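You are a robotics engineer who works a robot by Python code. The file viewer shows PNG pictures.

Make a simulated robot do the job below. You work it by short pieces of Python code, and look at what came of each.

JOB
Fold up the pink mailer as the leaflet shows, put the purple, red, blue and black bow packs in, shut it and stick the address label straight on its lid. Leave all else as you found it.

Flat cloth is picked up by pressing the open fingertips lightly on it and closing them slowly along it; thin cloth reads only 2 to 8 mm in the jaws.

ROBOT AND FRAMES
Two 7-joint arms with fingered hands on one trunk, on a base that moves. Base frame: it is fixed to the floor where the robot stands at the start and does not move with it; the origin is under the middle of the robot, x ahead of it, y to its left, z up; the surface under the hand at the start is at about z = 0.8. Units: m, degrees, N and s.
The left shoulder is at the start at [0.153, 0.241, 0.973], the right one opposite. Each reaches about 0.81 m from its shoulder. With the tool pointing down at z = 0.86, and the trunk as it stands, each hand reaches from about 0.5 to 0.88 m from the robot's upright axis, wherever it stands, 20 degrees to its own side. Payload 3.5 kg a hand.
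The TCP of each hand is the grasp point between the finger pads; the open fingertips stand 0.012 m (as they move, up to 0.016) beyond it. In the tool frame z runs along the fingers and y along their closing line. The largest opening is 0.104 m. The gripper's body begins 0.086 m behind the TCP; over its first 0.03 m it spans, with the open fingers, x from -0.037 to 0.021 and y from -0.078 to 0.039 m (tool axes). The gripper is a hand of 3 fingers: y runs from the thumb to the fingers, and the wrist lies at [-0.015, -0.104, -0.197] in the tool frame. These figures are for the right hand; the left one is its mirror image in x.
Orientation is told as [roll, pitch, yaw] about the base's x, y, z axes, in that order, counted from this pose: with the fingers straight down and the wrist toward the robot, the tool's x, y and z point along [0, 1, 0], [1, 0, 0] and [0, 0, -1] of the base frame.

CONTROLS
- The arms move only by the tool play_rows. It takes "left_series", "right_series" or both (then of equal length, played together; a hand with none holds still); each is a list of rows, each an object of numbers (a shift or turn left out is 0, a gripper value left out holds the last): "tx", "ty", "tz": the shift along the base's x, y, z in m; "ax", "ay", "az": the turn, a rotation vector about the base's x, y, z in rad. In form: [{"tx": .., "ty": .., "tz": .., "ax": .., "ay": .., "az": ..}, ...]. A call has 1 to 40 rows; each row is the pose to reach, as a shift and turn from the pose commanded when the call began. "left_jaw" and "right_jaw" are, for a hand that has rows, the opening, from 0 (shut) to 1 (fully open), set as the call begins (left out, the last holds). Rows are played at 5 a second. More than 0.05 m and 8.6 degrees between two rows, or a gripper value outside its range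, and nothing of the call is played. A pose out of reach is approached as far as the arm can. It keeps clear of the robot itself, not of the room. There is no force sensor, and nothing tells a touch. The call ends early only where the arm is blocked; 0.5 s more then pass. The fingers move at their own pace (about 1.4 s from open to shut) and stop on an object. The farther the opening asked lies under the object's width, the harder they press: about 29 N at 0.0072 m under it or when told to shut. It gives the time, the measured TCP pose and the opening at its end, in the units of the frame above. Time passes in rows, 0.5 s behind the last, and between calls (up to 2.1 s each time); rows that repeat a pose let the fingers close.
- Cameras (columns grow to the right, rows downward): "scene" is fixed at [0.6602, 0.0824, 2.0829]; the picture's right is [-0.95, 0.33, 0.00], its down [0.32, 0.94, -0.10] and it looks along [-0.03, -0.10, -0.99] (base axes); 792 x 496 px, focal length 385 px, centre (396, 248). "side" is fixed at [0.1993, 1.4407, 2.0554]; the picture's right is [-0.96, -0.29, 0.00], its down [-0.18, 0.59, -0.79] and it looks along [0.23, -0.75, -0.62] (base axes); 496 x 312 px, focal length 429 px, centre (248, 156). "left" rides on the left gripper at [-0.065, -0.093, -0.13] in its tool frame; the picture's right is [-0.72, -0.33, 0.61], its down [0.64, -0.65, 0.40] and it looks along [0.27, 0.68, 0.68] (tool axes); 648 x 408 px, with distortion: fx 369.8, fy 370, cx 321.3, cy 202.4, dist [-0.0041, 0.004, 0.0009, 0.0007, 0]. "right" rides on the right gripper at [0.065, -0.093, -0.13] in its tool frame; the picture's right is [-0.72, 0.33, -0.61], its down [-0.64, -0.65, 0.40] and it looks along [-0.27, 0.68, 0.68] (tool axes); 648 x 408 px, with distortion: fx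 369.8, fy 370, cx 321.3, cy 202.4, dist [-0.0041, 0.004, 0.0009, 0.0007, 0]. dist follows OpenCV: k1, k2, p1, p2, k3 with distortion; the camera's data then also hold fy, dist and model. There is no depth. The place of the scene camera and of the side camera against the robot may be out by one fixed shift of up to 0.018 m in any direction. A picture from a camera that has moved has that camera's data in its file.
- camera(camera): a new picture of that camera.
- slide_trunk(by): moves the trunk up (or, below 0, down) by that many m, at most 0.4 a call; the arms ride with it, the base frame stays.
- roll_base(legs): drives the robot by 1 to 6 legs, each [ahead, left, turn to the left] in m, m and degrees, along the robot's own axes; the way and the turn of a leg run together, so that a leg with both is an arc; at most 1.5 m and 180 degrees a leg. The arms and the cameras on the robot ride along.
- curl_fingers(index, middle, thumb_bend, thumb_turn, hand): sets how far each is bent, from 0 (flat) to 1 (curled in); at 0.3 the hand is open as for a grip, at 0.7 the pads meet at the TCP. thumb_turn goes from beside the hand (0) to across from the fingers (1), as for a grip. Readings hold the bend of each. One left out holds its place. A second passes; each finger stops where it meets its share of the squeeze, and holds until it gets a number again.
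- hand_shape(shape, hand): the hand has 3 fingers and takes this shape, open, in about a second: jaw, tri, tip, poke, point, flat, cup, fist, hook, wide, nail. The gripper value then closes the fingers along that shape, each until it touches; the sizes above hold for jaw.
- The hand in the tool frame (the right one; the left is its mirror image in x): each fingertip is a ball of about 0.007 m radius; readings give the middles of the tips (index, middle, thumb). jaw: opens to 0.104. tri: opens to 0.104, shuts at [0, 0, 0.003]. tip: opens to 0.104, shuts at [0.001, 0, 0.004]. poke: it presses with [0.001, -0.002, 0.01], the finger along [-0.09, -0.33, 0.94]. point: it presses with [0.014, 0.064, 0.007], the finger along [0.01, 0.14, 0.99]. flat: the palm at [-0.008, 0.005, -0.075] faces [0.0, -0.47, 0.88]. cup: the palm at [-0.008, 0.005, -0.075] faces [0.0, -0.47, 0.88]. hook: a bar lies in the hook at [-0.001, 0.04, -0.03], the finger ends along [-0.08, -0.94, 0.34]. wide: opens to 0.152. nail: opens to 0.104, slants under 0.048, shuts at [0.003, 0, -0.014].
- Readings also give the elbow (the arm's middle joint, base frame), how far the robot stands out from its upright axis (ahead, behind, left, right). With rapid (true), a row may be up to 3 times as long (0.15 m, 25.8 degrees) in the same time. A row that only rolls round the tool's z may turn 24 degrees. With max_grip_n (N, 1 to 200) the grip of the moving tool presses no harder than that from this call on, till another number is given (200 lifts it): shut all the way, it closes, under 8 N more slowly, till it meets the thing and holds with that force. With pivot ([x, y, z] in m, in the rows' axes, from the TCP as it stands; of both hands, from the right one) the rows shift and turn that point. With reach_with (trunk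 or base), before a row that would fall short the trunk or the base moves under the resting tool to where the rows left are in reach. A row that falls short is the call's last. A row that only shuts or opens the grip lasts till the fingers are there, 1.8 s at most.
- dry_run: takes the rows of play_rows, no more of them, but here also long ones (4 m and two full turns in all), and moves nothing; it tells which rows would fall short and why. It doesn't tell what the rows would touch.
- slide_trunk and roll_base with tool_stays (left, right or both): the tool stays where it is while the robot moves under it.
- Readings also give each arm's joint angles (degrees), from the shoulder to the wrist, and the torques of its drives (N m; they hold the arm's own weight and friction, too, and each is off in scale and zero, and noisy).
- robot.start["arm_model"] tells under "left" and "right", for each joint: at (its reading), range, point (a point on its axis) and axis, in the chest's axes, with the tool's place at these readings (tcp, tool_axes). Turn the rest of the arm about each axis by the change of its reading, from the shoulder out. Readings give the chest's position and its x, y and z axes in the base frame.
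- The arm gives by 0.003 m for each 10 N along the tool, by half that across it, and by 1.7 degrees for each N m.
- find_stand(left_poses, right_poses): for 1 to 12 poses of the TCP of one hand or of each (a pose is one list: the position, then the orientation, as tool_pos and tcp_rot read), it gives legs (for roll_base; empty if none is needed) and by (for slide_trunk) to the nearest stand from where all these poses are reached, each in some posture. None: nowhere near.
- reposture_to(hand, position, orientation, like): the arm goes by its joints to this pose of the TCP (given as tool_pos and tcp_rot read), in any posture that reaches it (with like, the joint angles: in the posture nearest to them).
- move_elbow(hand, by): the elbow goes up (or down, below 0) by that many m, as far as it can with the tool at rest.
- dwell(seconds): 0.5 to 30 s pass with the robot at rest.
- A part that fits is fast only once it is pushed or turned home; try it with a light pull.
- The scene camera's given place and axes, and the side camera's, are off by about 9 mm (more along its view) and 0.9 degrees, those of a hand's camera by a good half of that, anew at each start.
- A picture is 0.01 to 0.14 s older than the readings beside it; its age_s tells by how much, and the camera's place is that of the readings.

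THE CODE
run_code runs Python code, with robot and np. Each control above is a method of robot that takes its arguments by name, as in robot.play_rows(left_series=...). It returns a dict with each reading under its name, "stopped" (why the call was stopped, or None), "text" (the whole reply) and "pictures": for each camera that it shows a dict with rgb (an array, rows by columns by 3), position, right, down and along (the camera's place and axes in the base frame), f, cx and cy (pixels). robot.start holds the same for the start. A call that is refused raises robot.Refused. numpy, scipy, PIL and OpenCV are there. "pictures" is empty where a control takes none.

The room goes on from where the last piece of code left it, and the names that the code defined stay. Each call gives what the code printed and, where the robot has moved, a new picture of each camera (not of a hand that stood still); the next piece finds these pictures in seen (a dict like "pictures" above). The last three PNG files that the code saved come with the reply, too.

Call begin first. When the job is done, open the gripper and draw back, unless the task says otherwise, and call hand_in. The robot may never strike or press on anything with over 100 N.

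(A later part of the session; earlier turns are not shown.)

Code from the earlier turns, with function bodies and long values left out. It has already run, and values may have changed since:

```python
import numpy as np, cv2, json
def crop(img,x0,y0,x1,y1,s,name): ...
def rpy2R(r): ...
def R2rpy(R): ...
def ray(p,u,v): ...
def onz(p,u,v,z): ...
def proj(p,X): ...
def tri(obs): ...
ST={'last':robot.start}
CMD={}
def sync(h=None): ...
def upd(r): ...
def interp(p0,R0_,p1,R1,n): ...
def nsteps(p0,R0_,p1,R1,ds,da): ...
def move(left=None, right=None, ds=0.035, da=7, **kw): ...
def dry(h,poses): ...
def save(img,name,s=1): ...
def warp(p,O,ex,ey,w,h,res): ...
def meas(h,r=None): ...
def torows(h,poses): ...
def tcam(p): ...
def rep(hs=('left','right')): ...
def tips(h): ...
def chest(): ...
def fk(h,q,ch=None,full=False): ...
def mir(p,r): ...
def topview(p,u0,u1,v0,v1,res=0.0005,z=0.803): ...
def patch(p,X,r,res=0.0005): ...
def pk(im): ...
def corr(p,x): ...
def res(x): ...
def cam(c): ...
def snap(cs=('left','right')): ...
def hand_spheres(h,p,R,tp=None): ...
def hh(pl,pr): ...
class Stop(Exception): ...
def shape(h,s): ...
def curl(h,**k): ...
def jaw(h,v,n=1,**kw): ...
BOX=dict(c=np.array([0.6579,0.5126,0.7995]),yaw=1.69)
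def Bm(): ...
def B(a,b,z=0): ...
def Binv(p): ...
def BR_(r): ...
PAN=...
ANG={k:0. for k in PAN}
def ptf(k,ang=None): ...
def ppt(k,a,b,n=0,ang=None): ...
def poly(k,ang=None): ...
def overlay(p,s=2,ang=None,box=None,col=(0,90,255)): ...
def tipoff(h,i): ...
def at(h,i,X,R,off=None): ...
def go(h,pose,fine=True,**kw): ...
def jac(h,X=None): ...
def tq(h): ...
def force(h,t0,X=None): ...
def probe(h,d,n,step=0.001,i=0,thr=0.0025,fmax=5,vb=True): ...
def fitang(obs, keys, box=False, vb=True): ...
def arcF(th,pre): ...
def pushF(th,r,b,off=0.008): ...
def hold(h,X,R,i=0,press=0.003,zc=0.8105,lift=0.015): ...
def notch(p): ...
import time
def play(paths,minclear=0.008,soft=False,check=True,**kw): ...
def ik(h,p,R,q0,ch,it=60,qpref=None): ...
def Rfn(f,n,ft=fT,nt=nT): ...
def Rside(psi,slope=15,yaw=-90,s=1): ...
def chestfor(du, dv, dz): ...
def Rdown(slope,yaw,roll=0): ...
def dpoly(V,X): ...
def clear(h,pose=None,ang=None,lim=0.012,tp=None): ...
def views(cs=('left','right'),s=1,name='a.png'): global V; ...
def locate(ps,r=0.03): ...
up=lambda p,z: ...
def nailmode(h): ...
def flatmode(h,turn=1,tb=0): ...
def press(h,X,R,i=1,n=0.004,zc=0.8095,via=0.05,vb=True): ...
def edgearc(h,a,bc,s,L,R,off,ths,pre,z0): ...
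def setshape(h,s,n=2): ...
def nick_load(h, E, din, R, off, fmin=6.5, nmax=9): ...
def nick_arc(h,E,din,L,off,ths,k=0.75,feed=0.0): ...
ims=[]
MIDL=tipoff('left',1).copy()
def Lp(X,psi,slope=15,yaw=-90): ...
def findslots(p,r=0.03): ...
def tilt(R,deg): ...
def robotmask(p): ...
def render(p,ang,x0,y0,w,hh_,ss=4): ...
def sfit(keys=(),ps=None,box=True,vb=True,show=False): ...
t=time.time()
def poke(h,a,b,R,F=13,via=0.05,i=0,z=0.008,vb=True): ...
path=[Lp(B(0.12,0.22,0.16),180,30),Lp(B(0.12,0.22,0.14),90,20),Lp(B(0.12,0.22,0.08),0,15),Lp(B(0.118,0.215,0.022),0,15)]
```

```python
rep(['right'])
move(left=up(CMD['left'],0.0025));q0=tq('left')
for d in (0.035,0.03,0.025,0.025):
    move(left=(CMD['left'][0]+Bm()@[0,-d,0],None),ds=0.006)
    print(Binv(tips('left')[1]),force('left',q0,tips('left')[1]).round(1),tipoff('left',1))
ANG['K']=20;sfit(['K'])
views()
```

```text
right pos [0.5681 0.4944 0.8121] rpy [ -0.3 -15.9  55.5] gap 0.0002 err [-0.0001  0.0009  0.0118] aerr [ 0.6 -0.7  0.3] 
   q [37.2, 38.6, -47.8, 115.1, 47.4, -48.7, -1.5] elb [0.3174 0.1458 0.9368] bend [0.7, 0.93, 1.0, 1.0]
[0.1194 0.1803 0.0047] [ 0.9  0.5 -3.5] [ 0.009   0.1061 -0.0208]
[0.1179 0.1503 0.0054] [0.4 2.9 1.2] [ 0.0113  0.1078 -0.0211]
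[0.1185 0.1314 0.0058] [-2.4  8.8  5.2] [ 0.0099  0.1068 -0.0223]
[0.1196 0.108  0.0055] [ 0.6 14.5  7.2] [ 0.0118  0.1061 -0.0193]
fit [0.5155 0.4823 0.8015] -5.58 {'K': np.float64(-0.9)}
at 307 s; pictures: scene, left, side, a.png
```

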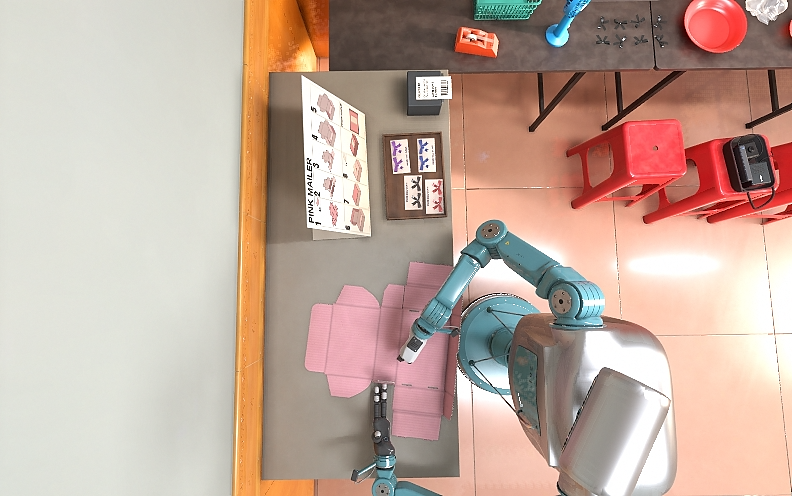

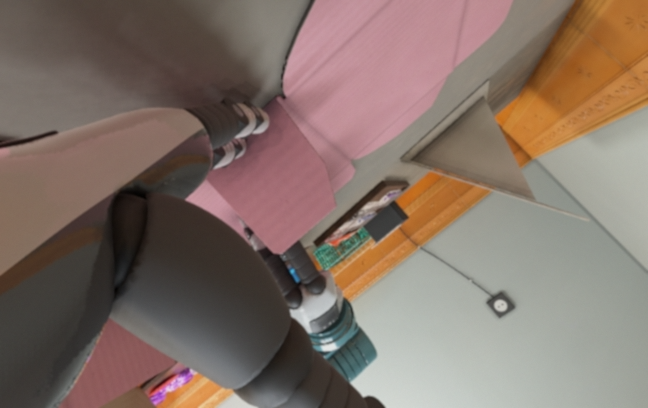

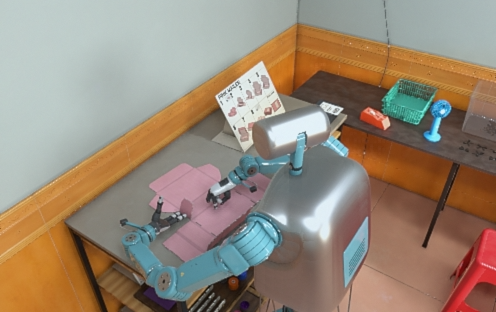

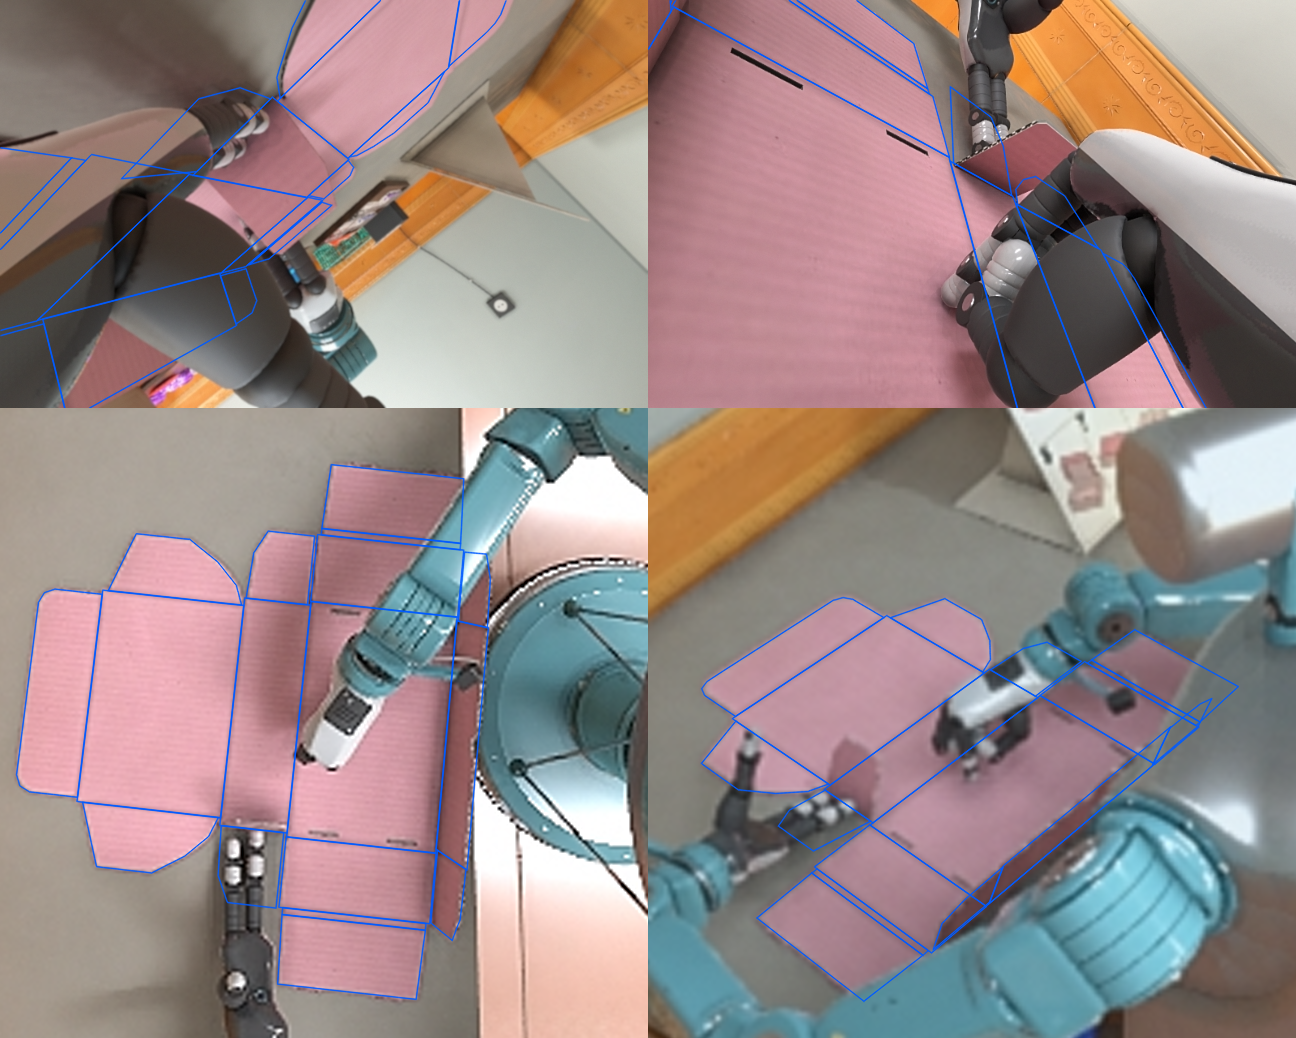

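```python
ANG['K']=0
move(left=[(CMD['left'][0]+[0,0.07,0.003],None),(CMD['left'][0]+[0,0.10,0.03],None)],ds=0.01)
ANG['eKL']=60;sfit(['eKL']);i1=overlay(cam('right'),1)
t=np.radians(ANG['eKL']);print(ANG['eKL'])
move(left=[Lp(B(0.103,0.21,0.09),0,15),Lp(B(0.103,0.135,0.085),0,15)])
move(left=[Lp(B(0.103,0.150,0.055),0,15),Lp(B(0.103,0.165,0.03),0,15),Lp(B(0.103,0.18,0.012),0,15),Lp(B(0.103,0.185,0.006),0,15)],ds=0.006)
i2=cam('right')['rgb'];upd(robot.dwell(seconds=2))
move(left=[Lp(B(0.103,0.19,0.05),0,15),Lp(B(0.103,0.23,0.05),0,15)],ds=0.01)
ANG['eKL']=25;sfit()
save(np.vstack([np.hstack([i1,i2]),np.hstack([overlay(cam('right'),1),overlay(cam('left'),1)])]),'a.png')
```

```text
fit [0.5181 0.4862 0.8015] -6.89 {'eKL': np.float64(88.1)}
88.13988411736833
fit [0.5176 0.4857 0.8015] -6.84 {}
at 320 s; pictures: scene, left, side, a.png
```

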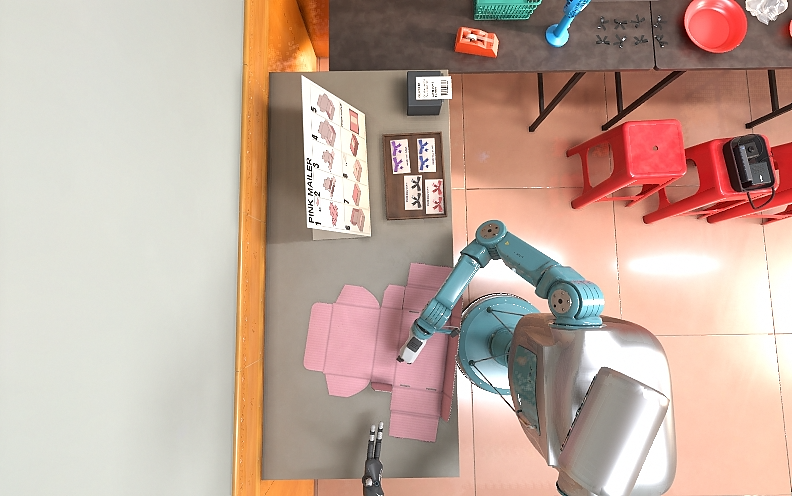

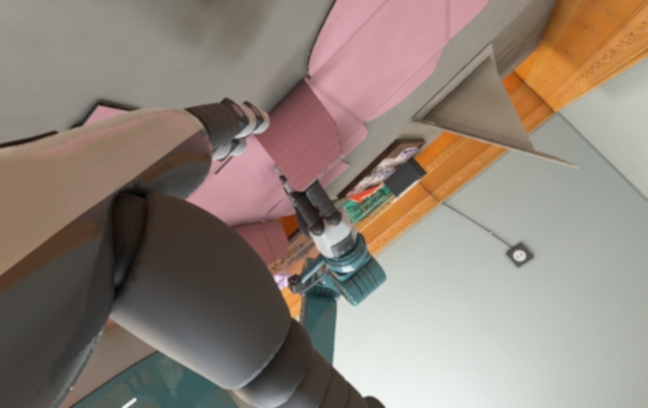

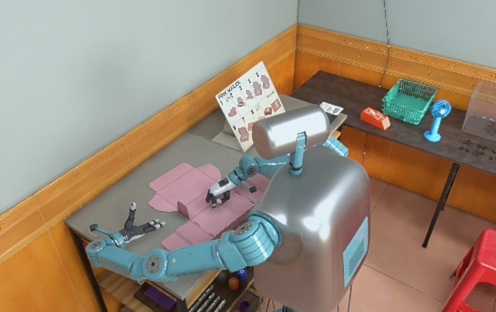

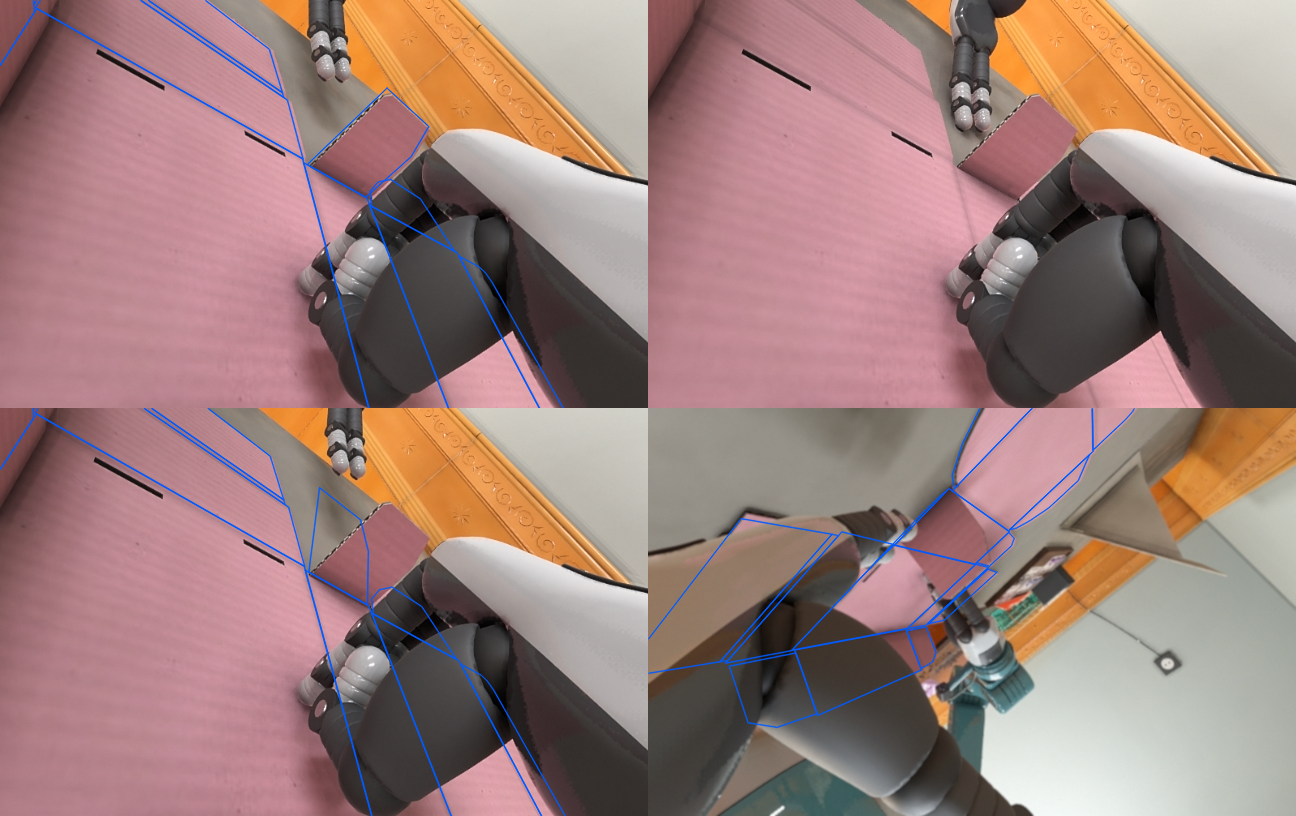

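```python
ANG['eKL']=88
pts=[(0.19,0.095),(0.10,0.095),(0.104,0.068)]
arc=[(0.1205+0.062*np.cos(t)-0.008*np.sin(t),0.062*np.sin(t)+0.008*np.cos(t)) for t in np.radians([80,65,50,35,20,10,0])]
path=[Lp(B(0.107,b,z),0,45) for b,z in pts]+[Lp(B(0.107,b,z),0,45) for b,z in arc]
print(dry('left',path).split('\n')[0],min(hh(p,CMD['right']) for p in path))
move(left=path[:3]);move(left=path[3:],ds=0.008)
move(left=up(CMD['left'],-0.002));i1=cam('right')['rgb'];upd(robot.dwell(seconds=5))
move(left=[up(CMD['left'],0.05),(CMD['left'][0]+[0,0.05,0.06],None)],ds=0.01)
ANG['eKL']=20;sfit(['eKL'])
save(np.hstack([i1,overlay(cam('right'),1)]),'a.png')
```

```text
every row is in reach 0.07211814118525658
fit [0.5181 0.4862 0.8015] -6.91 {'eKL': np.float64(8.2)}
at 335 s; pictures: scene, left, side, a.png
```

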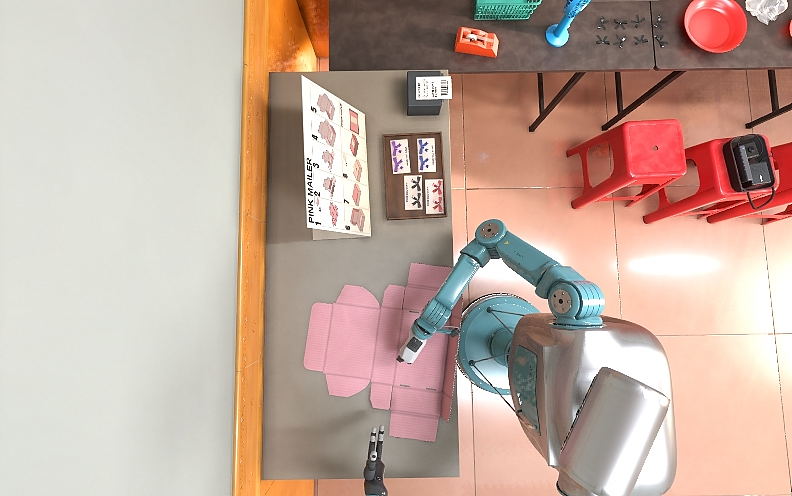

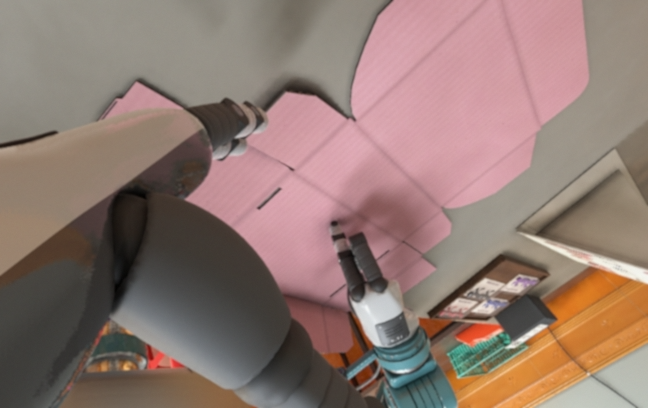

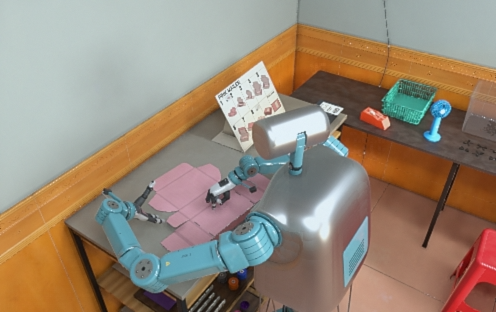

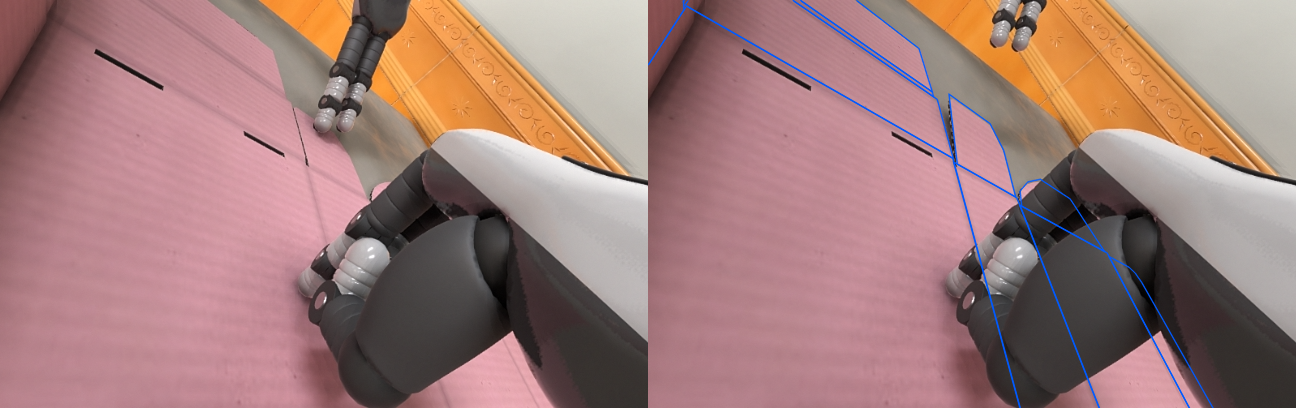

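```python
ANG['eKL']=8
poke('right',0.06,-0.145,BR_([0,-15,55]),F=9,via=0.03)
sfit()
go('left',[Lp(B(0.115,0.23,0.03),0,15),Lp(B(0.115,0.215,0.0065),0,13)]);q0=tq('left');print(Binv(tips('left')[1]))
ims=[]
for d in (0.03,0.025,0.025,0.025,0.025):
    move(left=(CMD['left'][0]+Bm()@[0,-d,0],None),ds=0.006)
    F=force('left',q0,tips('left')[1]);print(Binv(tips('left')[1]),F.round(1));ims.append(cam('left')['rgb'])
    if F[1]>5: break
save(np.hstack(ims[-2:]),'b.png')
views()
```

```text
poke [ 0.0611 -0.1487  0.0071] [ 0.0007 -0.0003  0.0032] [ 0.3  0.1 11.1]
fit [0.5181 0.4863 0.8015] -6.88 {}
['left hand out of reach, approached as far as the arm can: row 5 (row 5: the arm is stretched; short by 0.007 m and 3.0 degrees)']
left pos [0.6736 0.7385 0.9349] rpy [-179.5   58.1  -96.3] gap 0.1609 err [0. 0. 0.] aerr [0. 0. 0.] 
   q [71.0, 20.8, -47.0, 14.2, 132.1, -105.4, 68.5] elb [0.4374 0.8859 1.0246] bend [0.0, 0.0, 0.03, 0.95]
right pos [0.561  0.3293 0.8114] rpy [ -0.1 -15.3  48.1] gap 0.0002 err [ 0.0018 -0.0017  0.0048] aerr [ 0.2 -0.3 -0. ] 
   q [26.1, 66.5, -38.5, 116.5, 72.4, -31.2, -15.2] elb [0.2414 0.0466 1.0229] bend [0.71, 0.93, 1.0, 1.0]
Traceback (most recent call last):
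  File "code51", line 5, in <module>
    go('left',[Lp(B(0.115,0.23,0.03),0,15),Lp(B(0.115,0.215,0.0065),0,13)]);q0=tq('left');print(Binv(tips('left')[1]))
    ~~^^^^^^^^^^^^^^^^^^^^^^^^^^^^^^^^^^^^^^^^^^^^^^^^^^^^^^^^^^^^^^^^^^^^^
  File "code15", line 46, in go
    r=move(**{h:pose},**kw)
  File "code3", line 53, in move
    return play(paths,**kw)
  File "code27", line 17, in play
    rep();raise Stop(str(r['stopped'])+str(short))
          ^^^^^^^^^^^^^^^^^^^^^^^^^^^^^^^^^^^^^^^^
Stop: None['left hand out of reach, approached as far as the arm can: row 5 (row 5: the arm is stretched; short by 0.007 m and 3.0 degrees)']
at 342 s; pictures: scene, right, left, side
```

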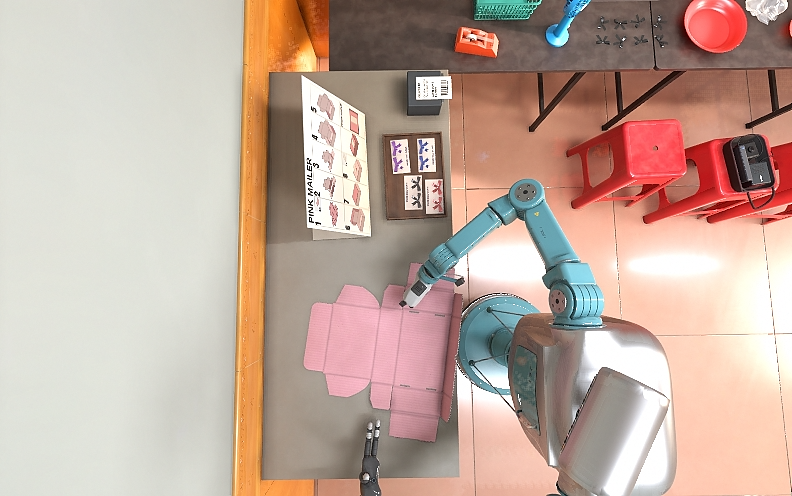

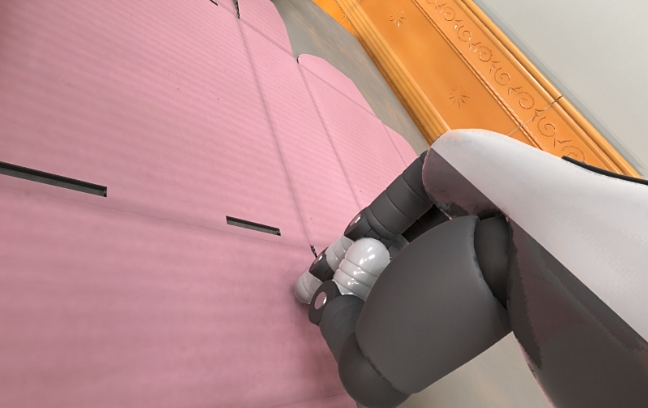

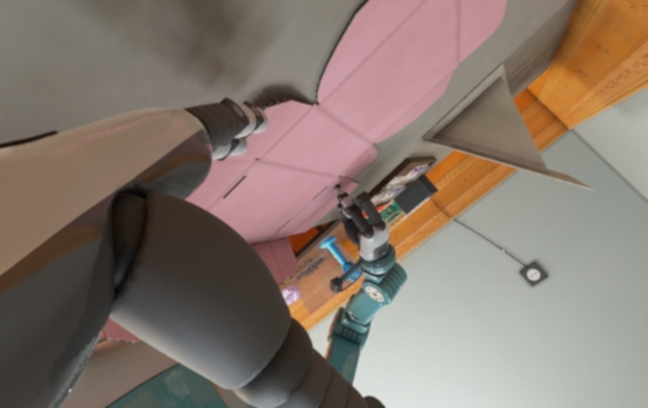

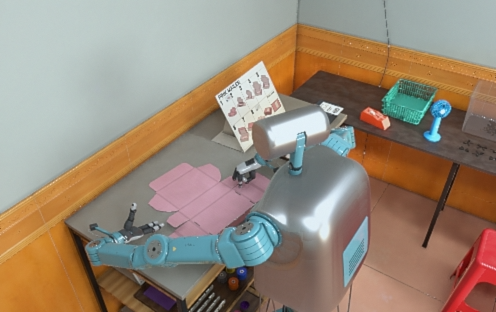

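```python
go('left',[Lp(B(0.118,0.215,0.02),0,15,-84),Lp(B(0.118,0.213,0.0065),0,13,-84)]);q0=tq('left');print(Binv(tips('left')[1]))
ims=[]
for d in (0.03,0.025,0.025,0.025,0.025):
    move(left=(CMD['left'][0]+Bm()@[0,-d,0],None),ds=0.006)
    F=force('left',q0,tips('left')[1]);print(Binv(tips('left')[1]),F.round(1));ims.append(cam('left')['rgb'])
    if F[1]>5: break
save(np.hstack(ims[-2:]),'b.png')
views()
```

```text
[0.1169 0.212  0.007 ]
[0.1169 0.1827 0.008 ] [-0.5 -0.3 -0.8]
[0.1165 0.1584 0.0062] [-0.4 -0.2 -0.6]
[0.1172 0.1344 0.0059] [-0.1  1.7 -0.2]
[0.1214 0.1103 0.0057] [-0.2  2.7 -1.7]
[0.1283 0.0866 0.005 ] [ 0.3  3.5 -3. ]
at 350 s; pictures: scene, left, side, b.png, a.png
```

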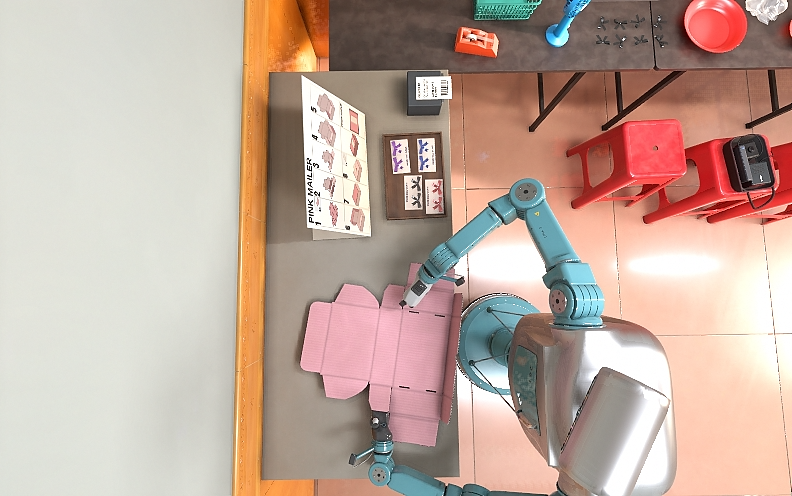

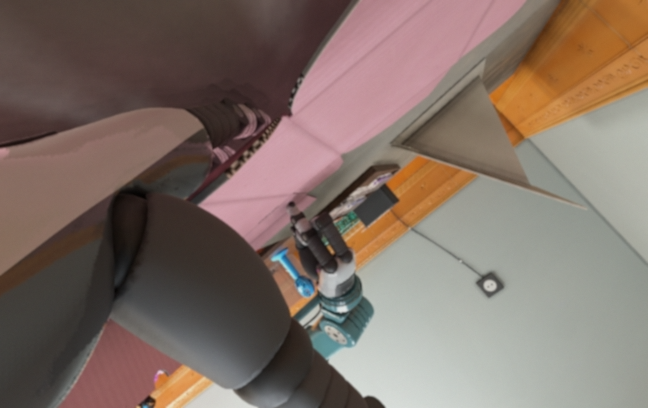

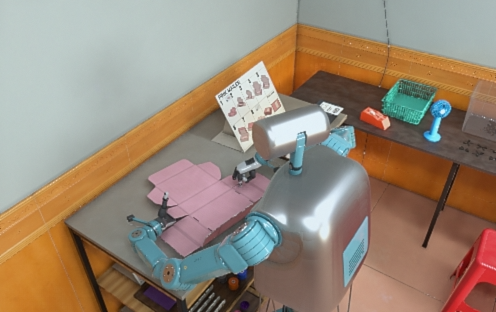

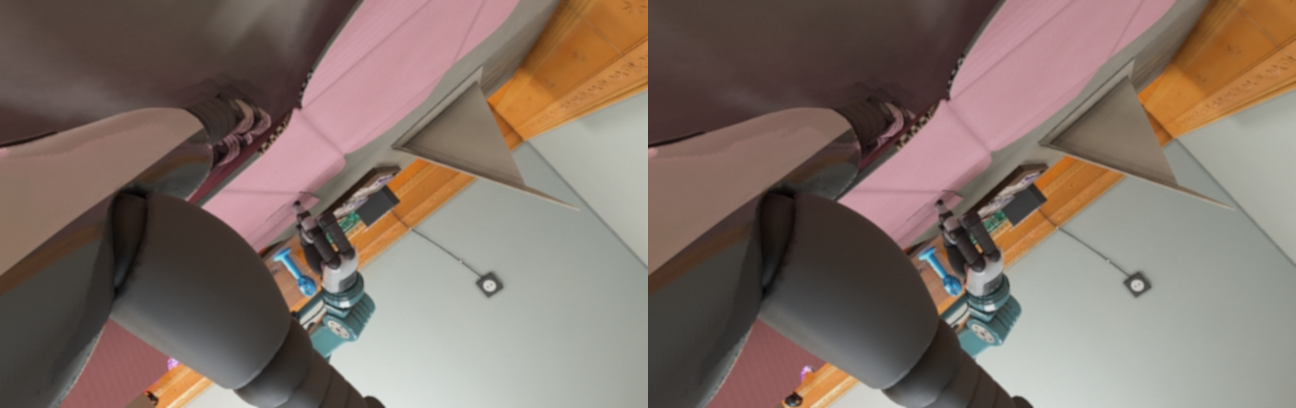

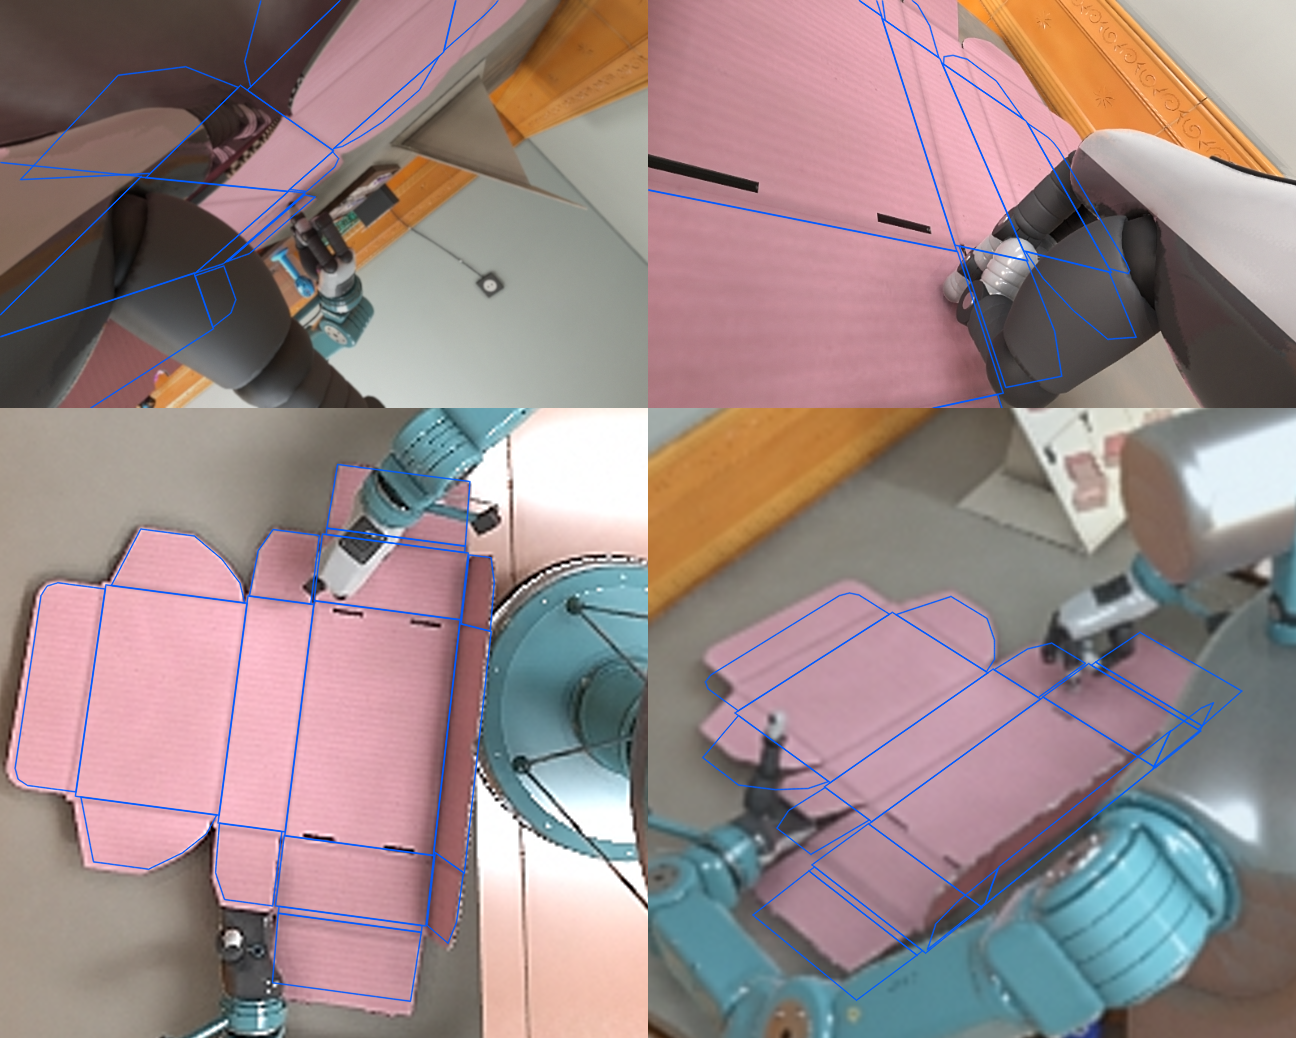

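```python
R=BR_([0,-15,55]);p=at('right',0,B(0.035,0.01,0.035),R)
move(right=up(CMD['right'],0.035),ds=0.01);go('right',p);q0=tq('right')
move(right=up(CMD['right'],-0.027-0.008),ds=0.004);print(Binv(tips('right')[0]),force('right',q0,tips('right')[0]))
def Kp(th,r=0.055,b=0.088,off=0.0085,psi=None,slope=13,yaw=-86):
    t=np.radians(th)
    X=B(0.0795+r*np.cos(t)+off*np.sin(t),b,r*np.sin(t)-off*np.cos(t))
    return Lp(X,min(max(th-22,0),90) if psi is None else psi,slope,yaw)
path=[Kp(22,0.048),Kp(30,0.052),Kp(40,0.056),Kp(50,0.058),Kp(60,0.058)]
print(dry('left',path).split('\n')[0])
move(left=path,ds=0.005,da=3)
print(Binv(tips('left')[1]),Binv(CMD['left'][0]+CMD['left'][1]@MIDL))
ANG['K']=55;sfit(['K','lid']);views()
```

```text
[0.0332 0.0121 0.0119] [-1.6288 -2.6624 21.0698]
every row is in reach
[0.1118 0.0879 0.0452] [0.1159 0.088  0.046 ]
fit [0.5271 0.4822 0.8015] -7.18 {'K': np.float64(92.7), 'lid': np.float64(-36.7)}
at 361 s; pictures: scene, right, left, side, a.png
```

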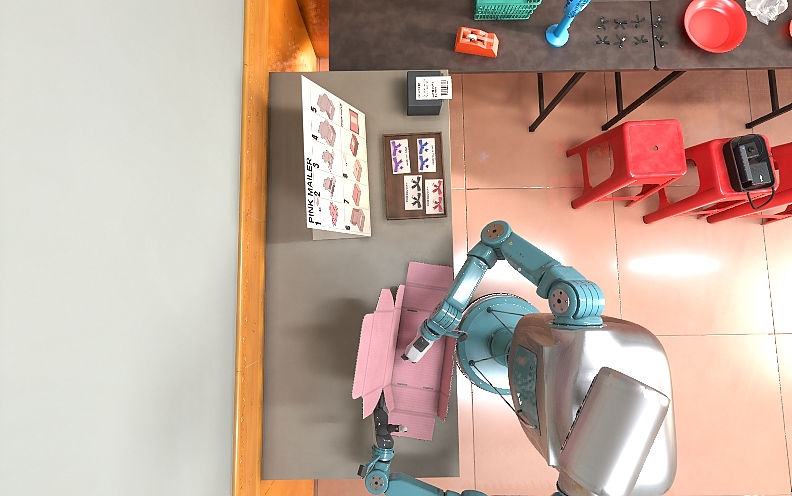

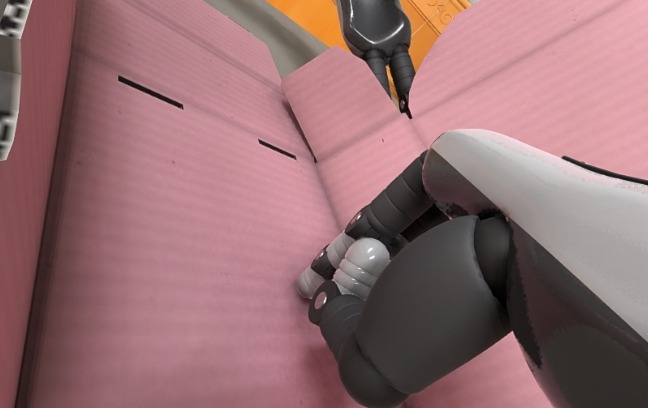

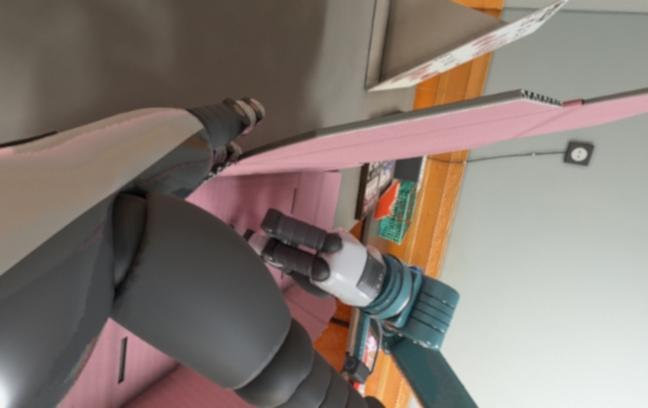

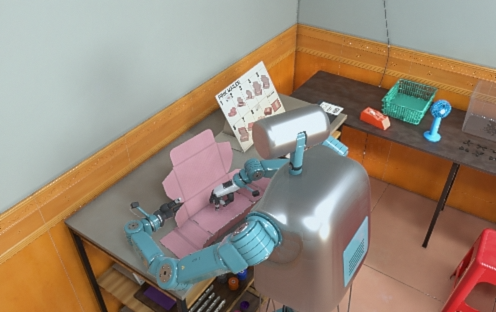

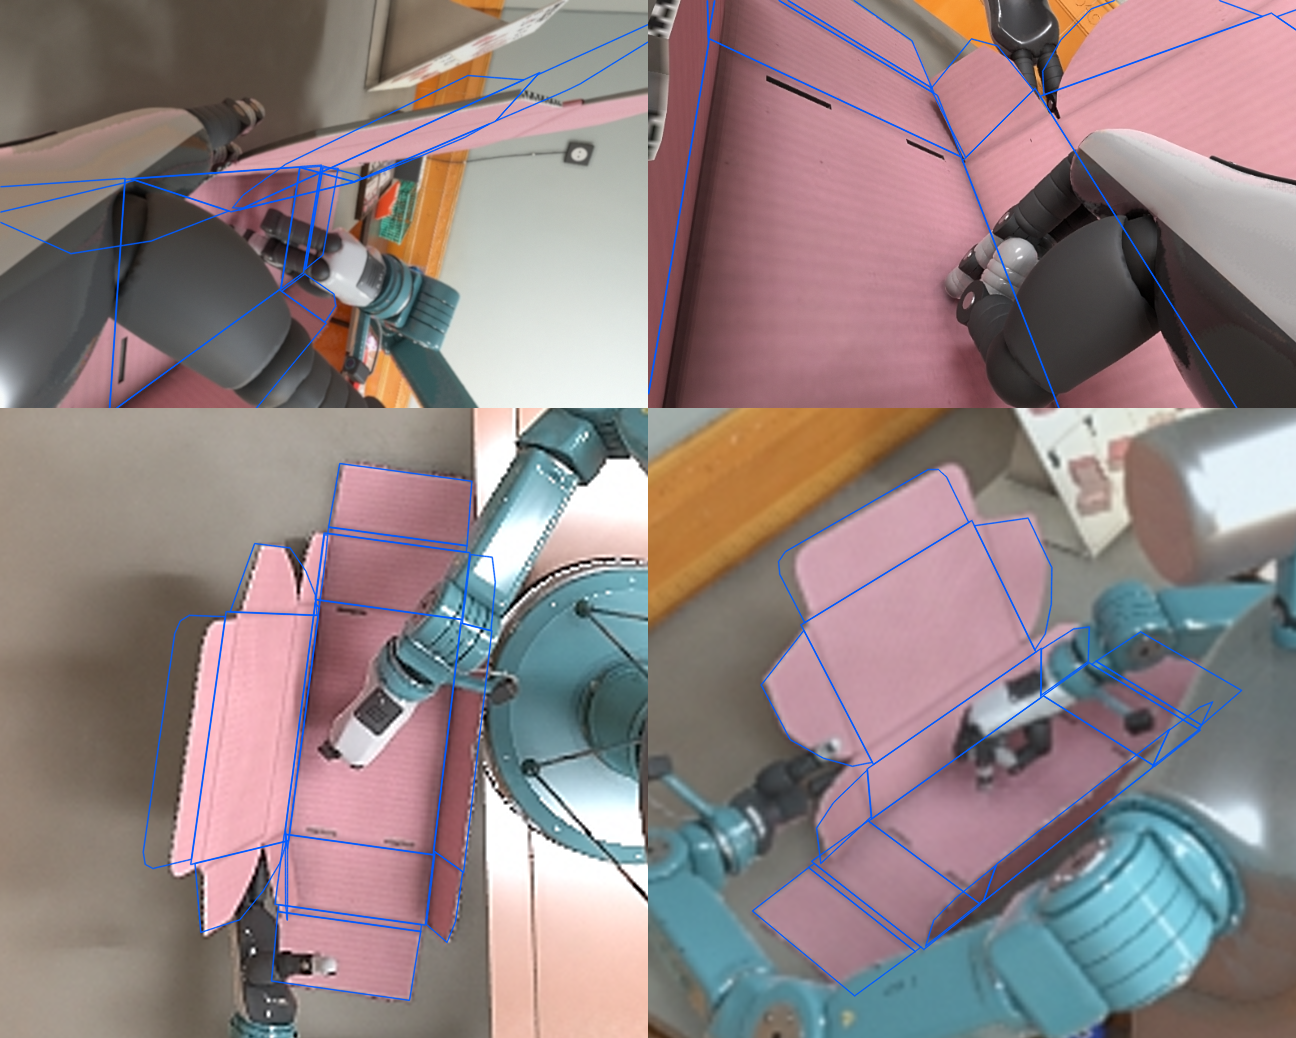

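```python
ANG['lid']=0;ANG['K']=65;BOX['c']=np.array([0.5181,0.4863,0.8015]);BOX['yaw']=-6.9
sfit(['K']);print(Binv(tips('right')[0]))
move(left=[Kp(45,0.058),Kp(28,0.058)],ds=0.006,da=3)
ANG['K']=40;sfit(['K'])
RH=tilt(BR_([0,-15,65]),22)
p=at('right',0,B(-0.025,-0.015,0.016),RH);print(dry('right',[up(CMD['right'],0.04),up(p,0.02),p]).split('\n')[0])
poke('right',-0.025,-0.015,RH,F=13,via=0.015)
sfit(['K']);rep();views()
```

```text
fit [0.5254 0.4817 0.8015] -7.56 {'K': np.float64(70.9)}
[0.0283 0.019  0.0076]
fit [0.5266 0.4828 0.8015] -7.5 {'K': np.float64(34.5)}
every row is in reach
poke [-0.0264 -0.0163  0.0078] [0.0019 0.0011 0.0031] [-4.3 -6.2 17.4]
fit [0.5259 0.4829 0.8015] -7.53 {'K': np.float64(31.2)}
left pos [0.6752 0.5991 0.9182] rpy [-170.2   53.1  -87.6] gap 0.1604 err [ 0.      0.0004 -0.0012] aerr [ 0.1 -0.  -0.5] 
   q [62.0, 12.4, -45.4, 31.3, 133.7, -85.4, 68.2] elb [0.4246 0.8444 0.9829] bend [0.0, 0.0, 0.03, 0.95]
right pos [0.4977 0.4676 0.8121] rpy [-22.2 -23.7  65.1] gap 0.0002 err [-0.0003  0.0007  0.0088] aerr [ 0.3 -0.7  0.2] 
   q [13.7, 48.8, -45.5, 133.9, 11.0, -34.9, 4.3] elb [0.2174 0.1045 0.9359] bend [0.71, 0.93, 1.0, 1.0]
at 369 s; pictures: scene, right, left, side, a.png
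```

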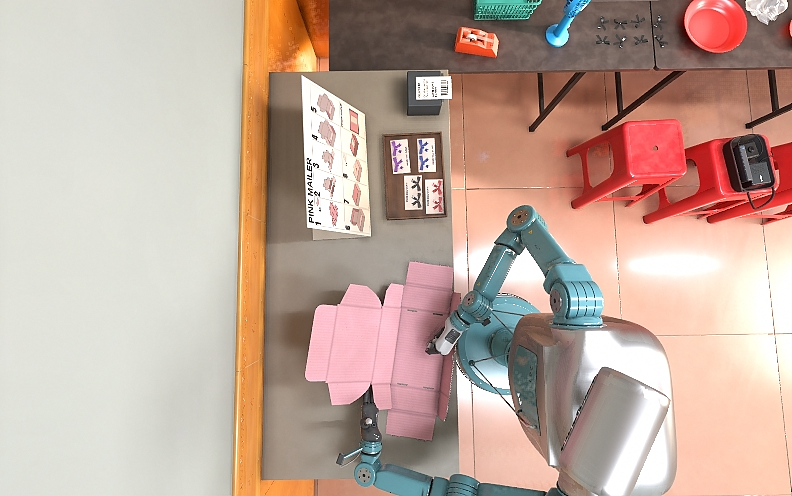

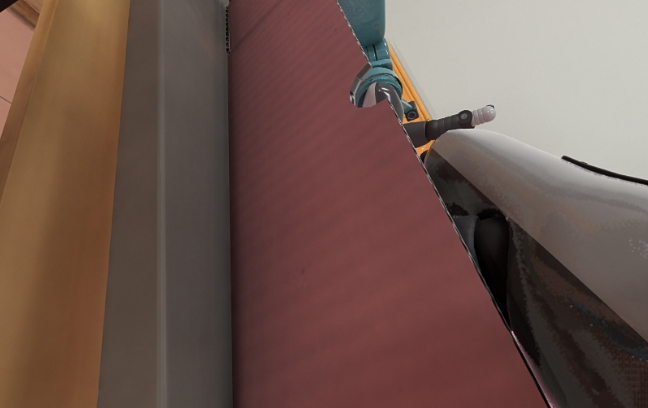

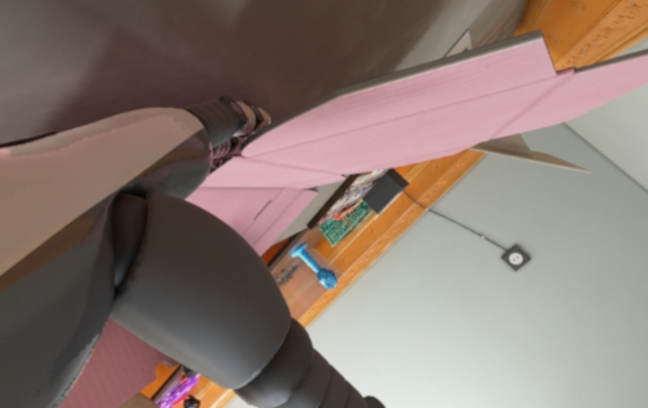

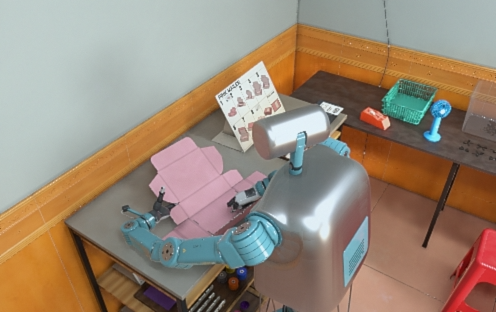

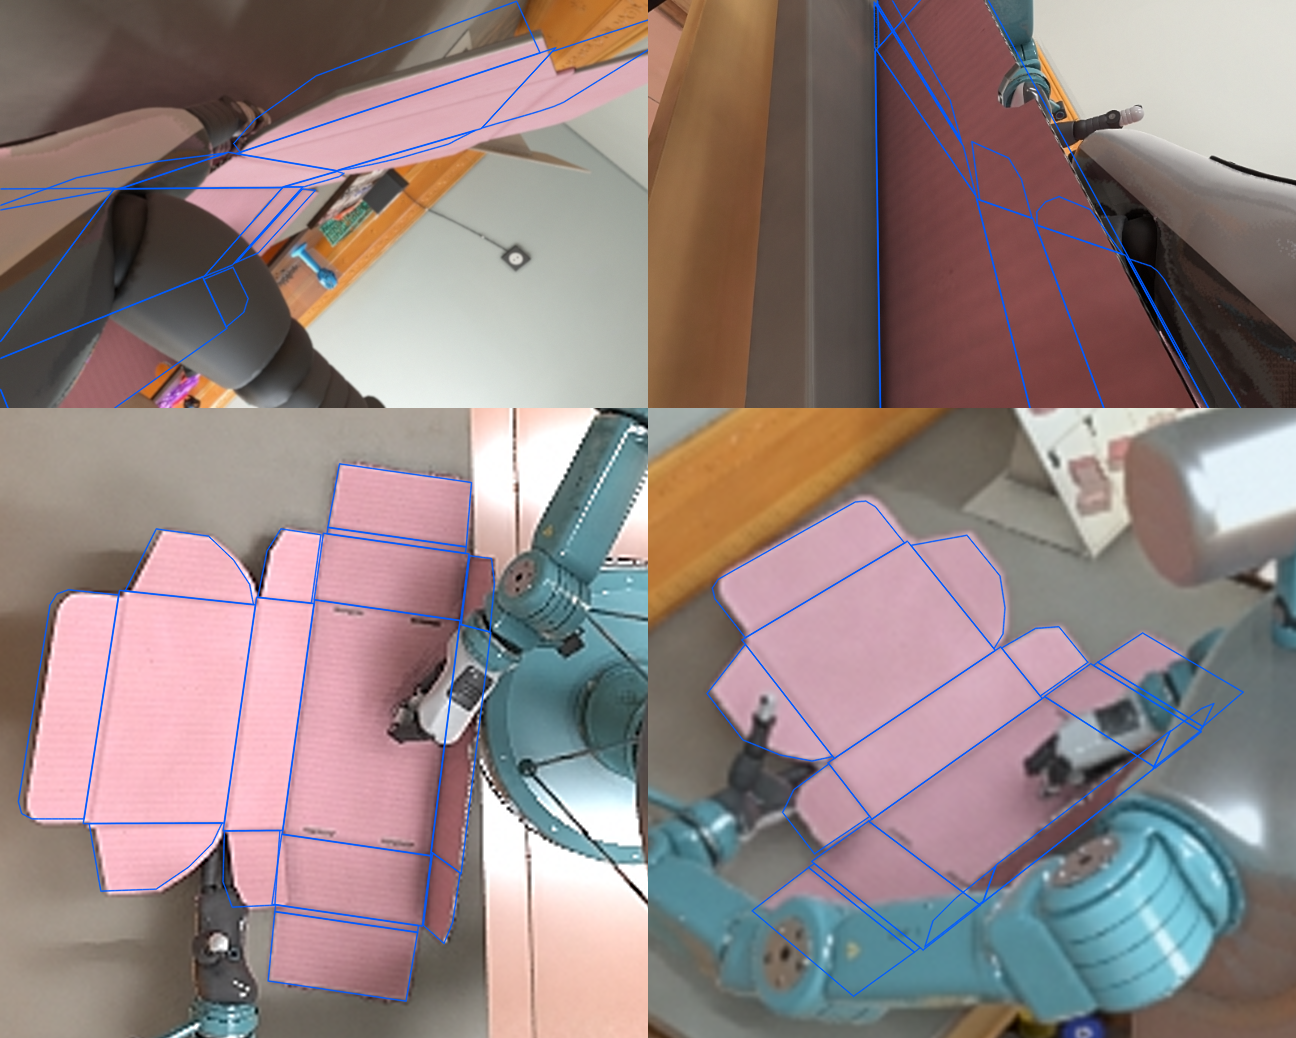

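```python
def Kq(th,r=0.058): return Kp(th,r,b=0.08,yaw=-86-min(5,max(0,(th-40)/8)))
path=[Kq(t) for t in range(35,101,5)]
print(dry('left',path[::3]+[Kq(120),Kq(140)]).split('\n')[0],hh(Kq(140),CMD['right']))
move(left=path,ds=0.006,da=5)
print(Binv(tips('left')[1]),Binv(CMD['left'][0]+CMD['left'][1]@MIDL),Binv(tips('right')[0]))
ANG['K']=100;sfit(['K']);views()
```

```text
every row is in reach 0.10477013215811735
[0.0823 0.0791 0.0672] [0.0778 0.08   0.0586] [-0.0278 -0.0143  0.0062]
fit [0.5263 0.4849 0.8015] -6.09 {'K': np.float64(93.1)}
at 375 s; pictures: scene, left, side, a.png
```

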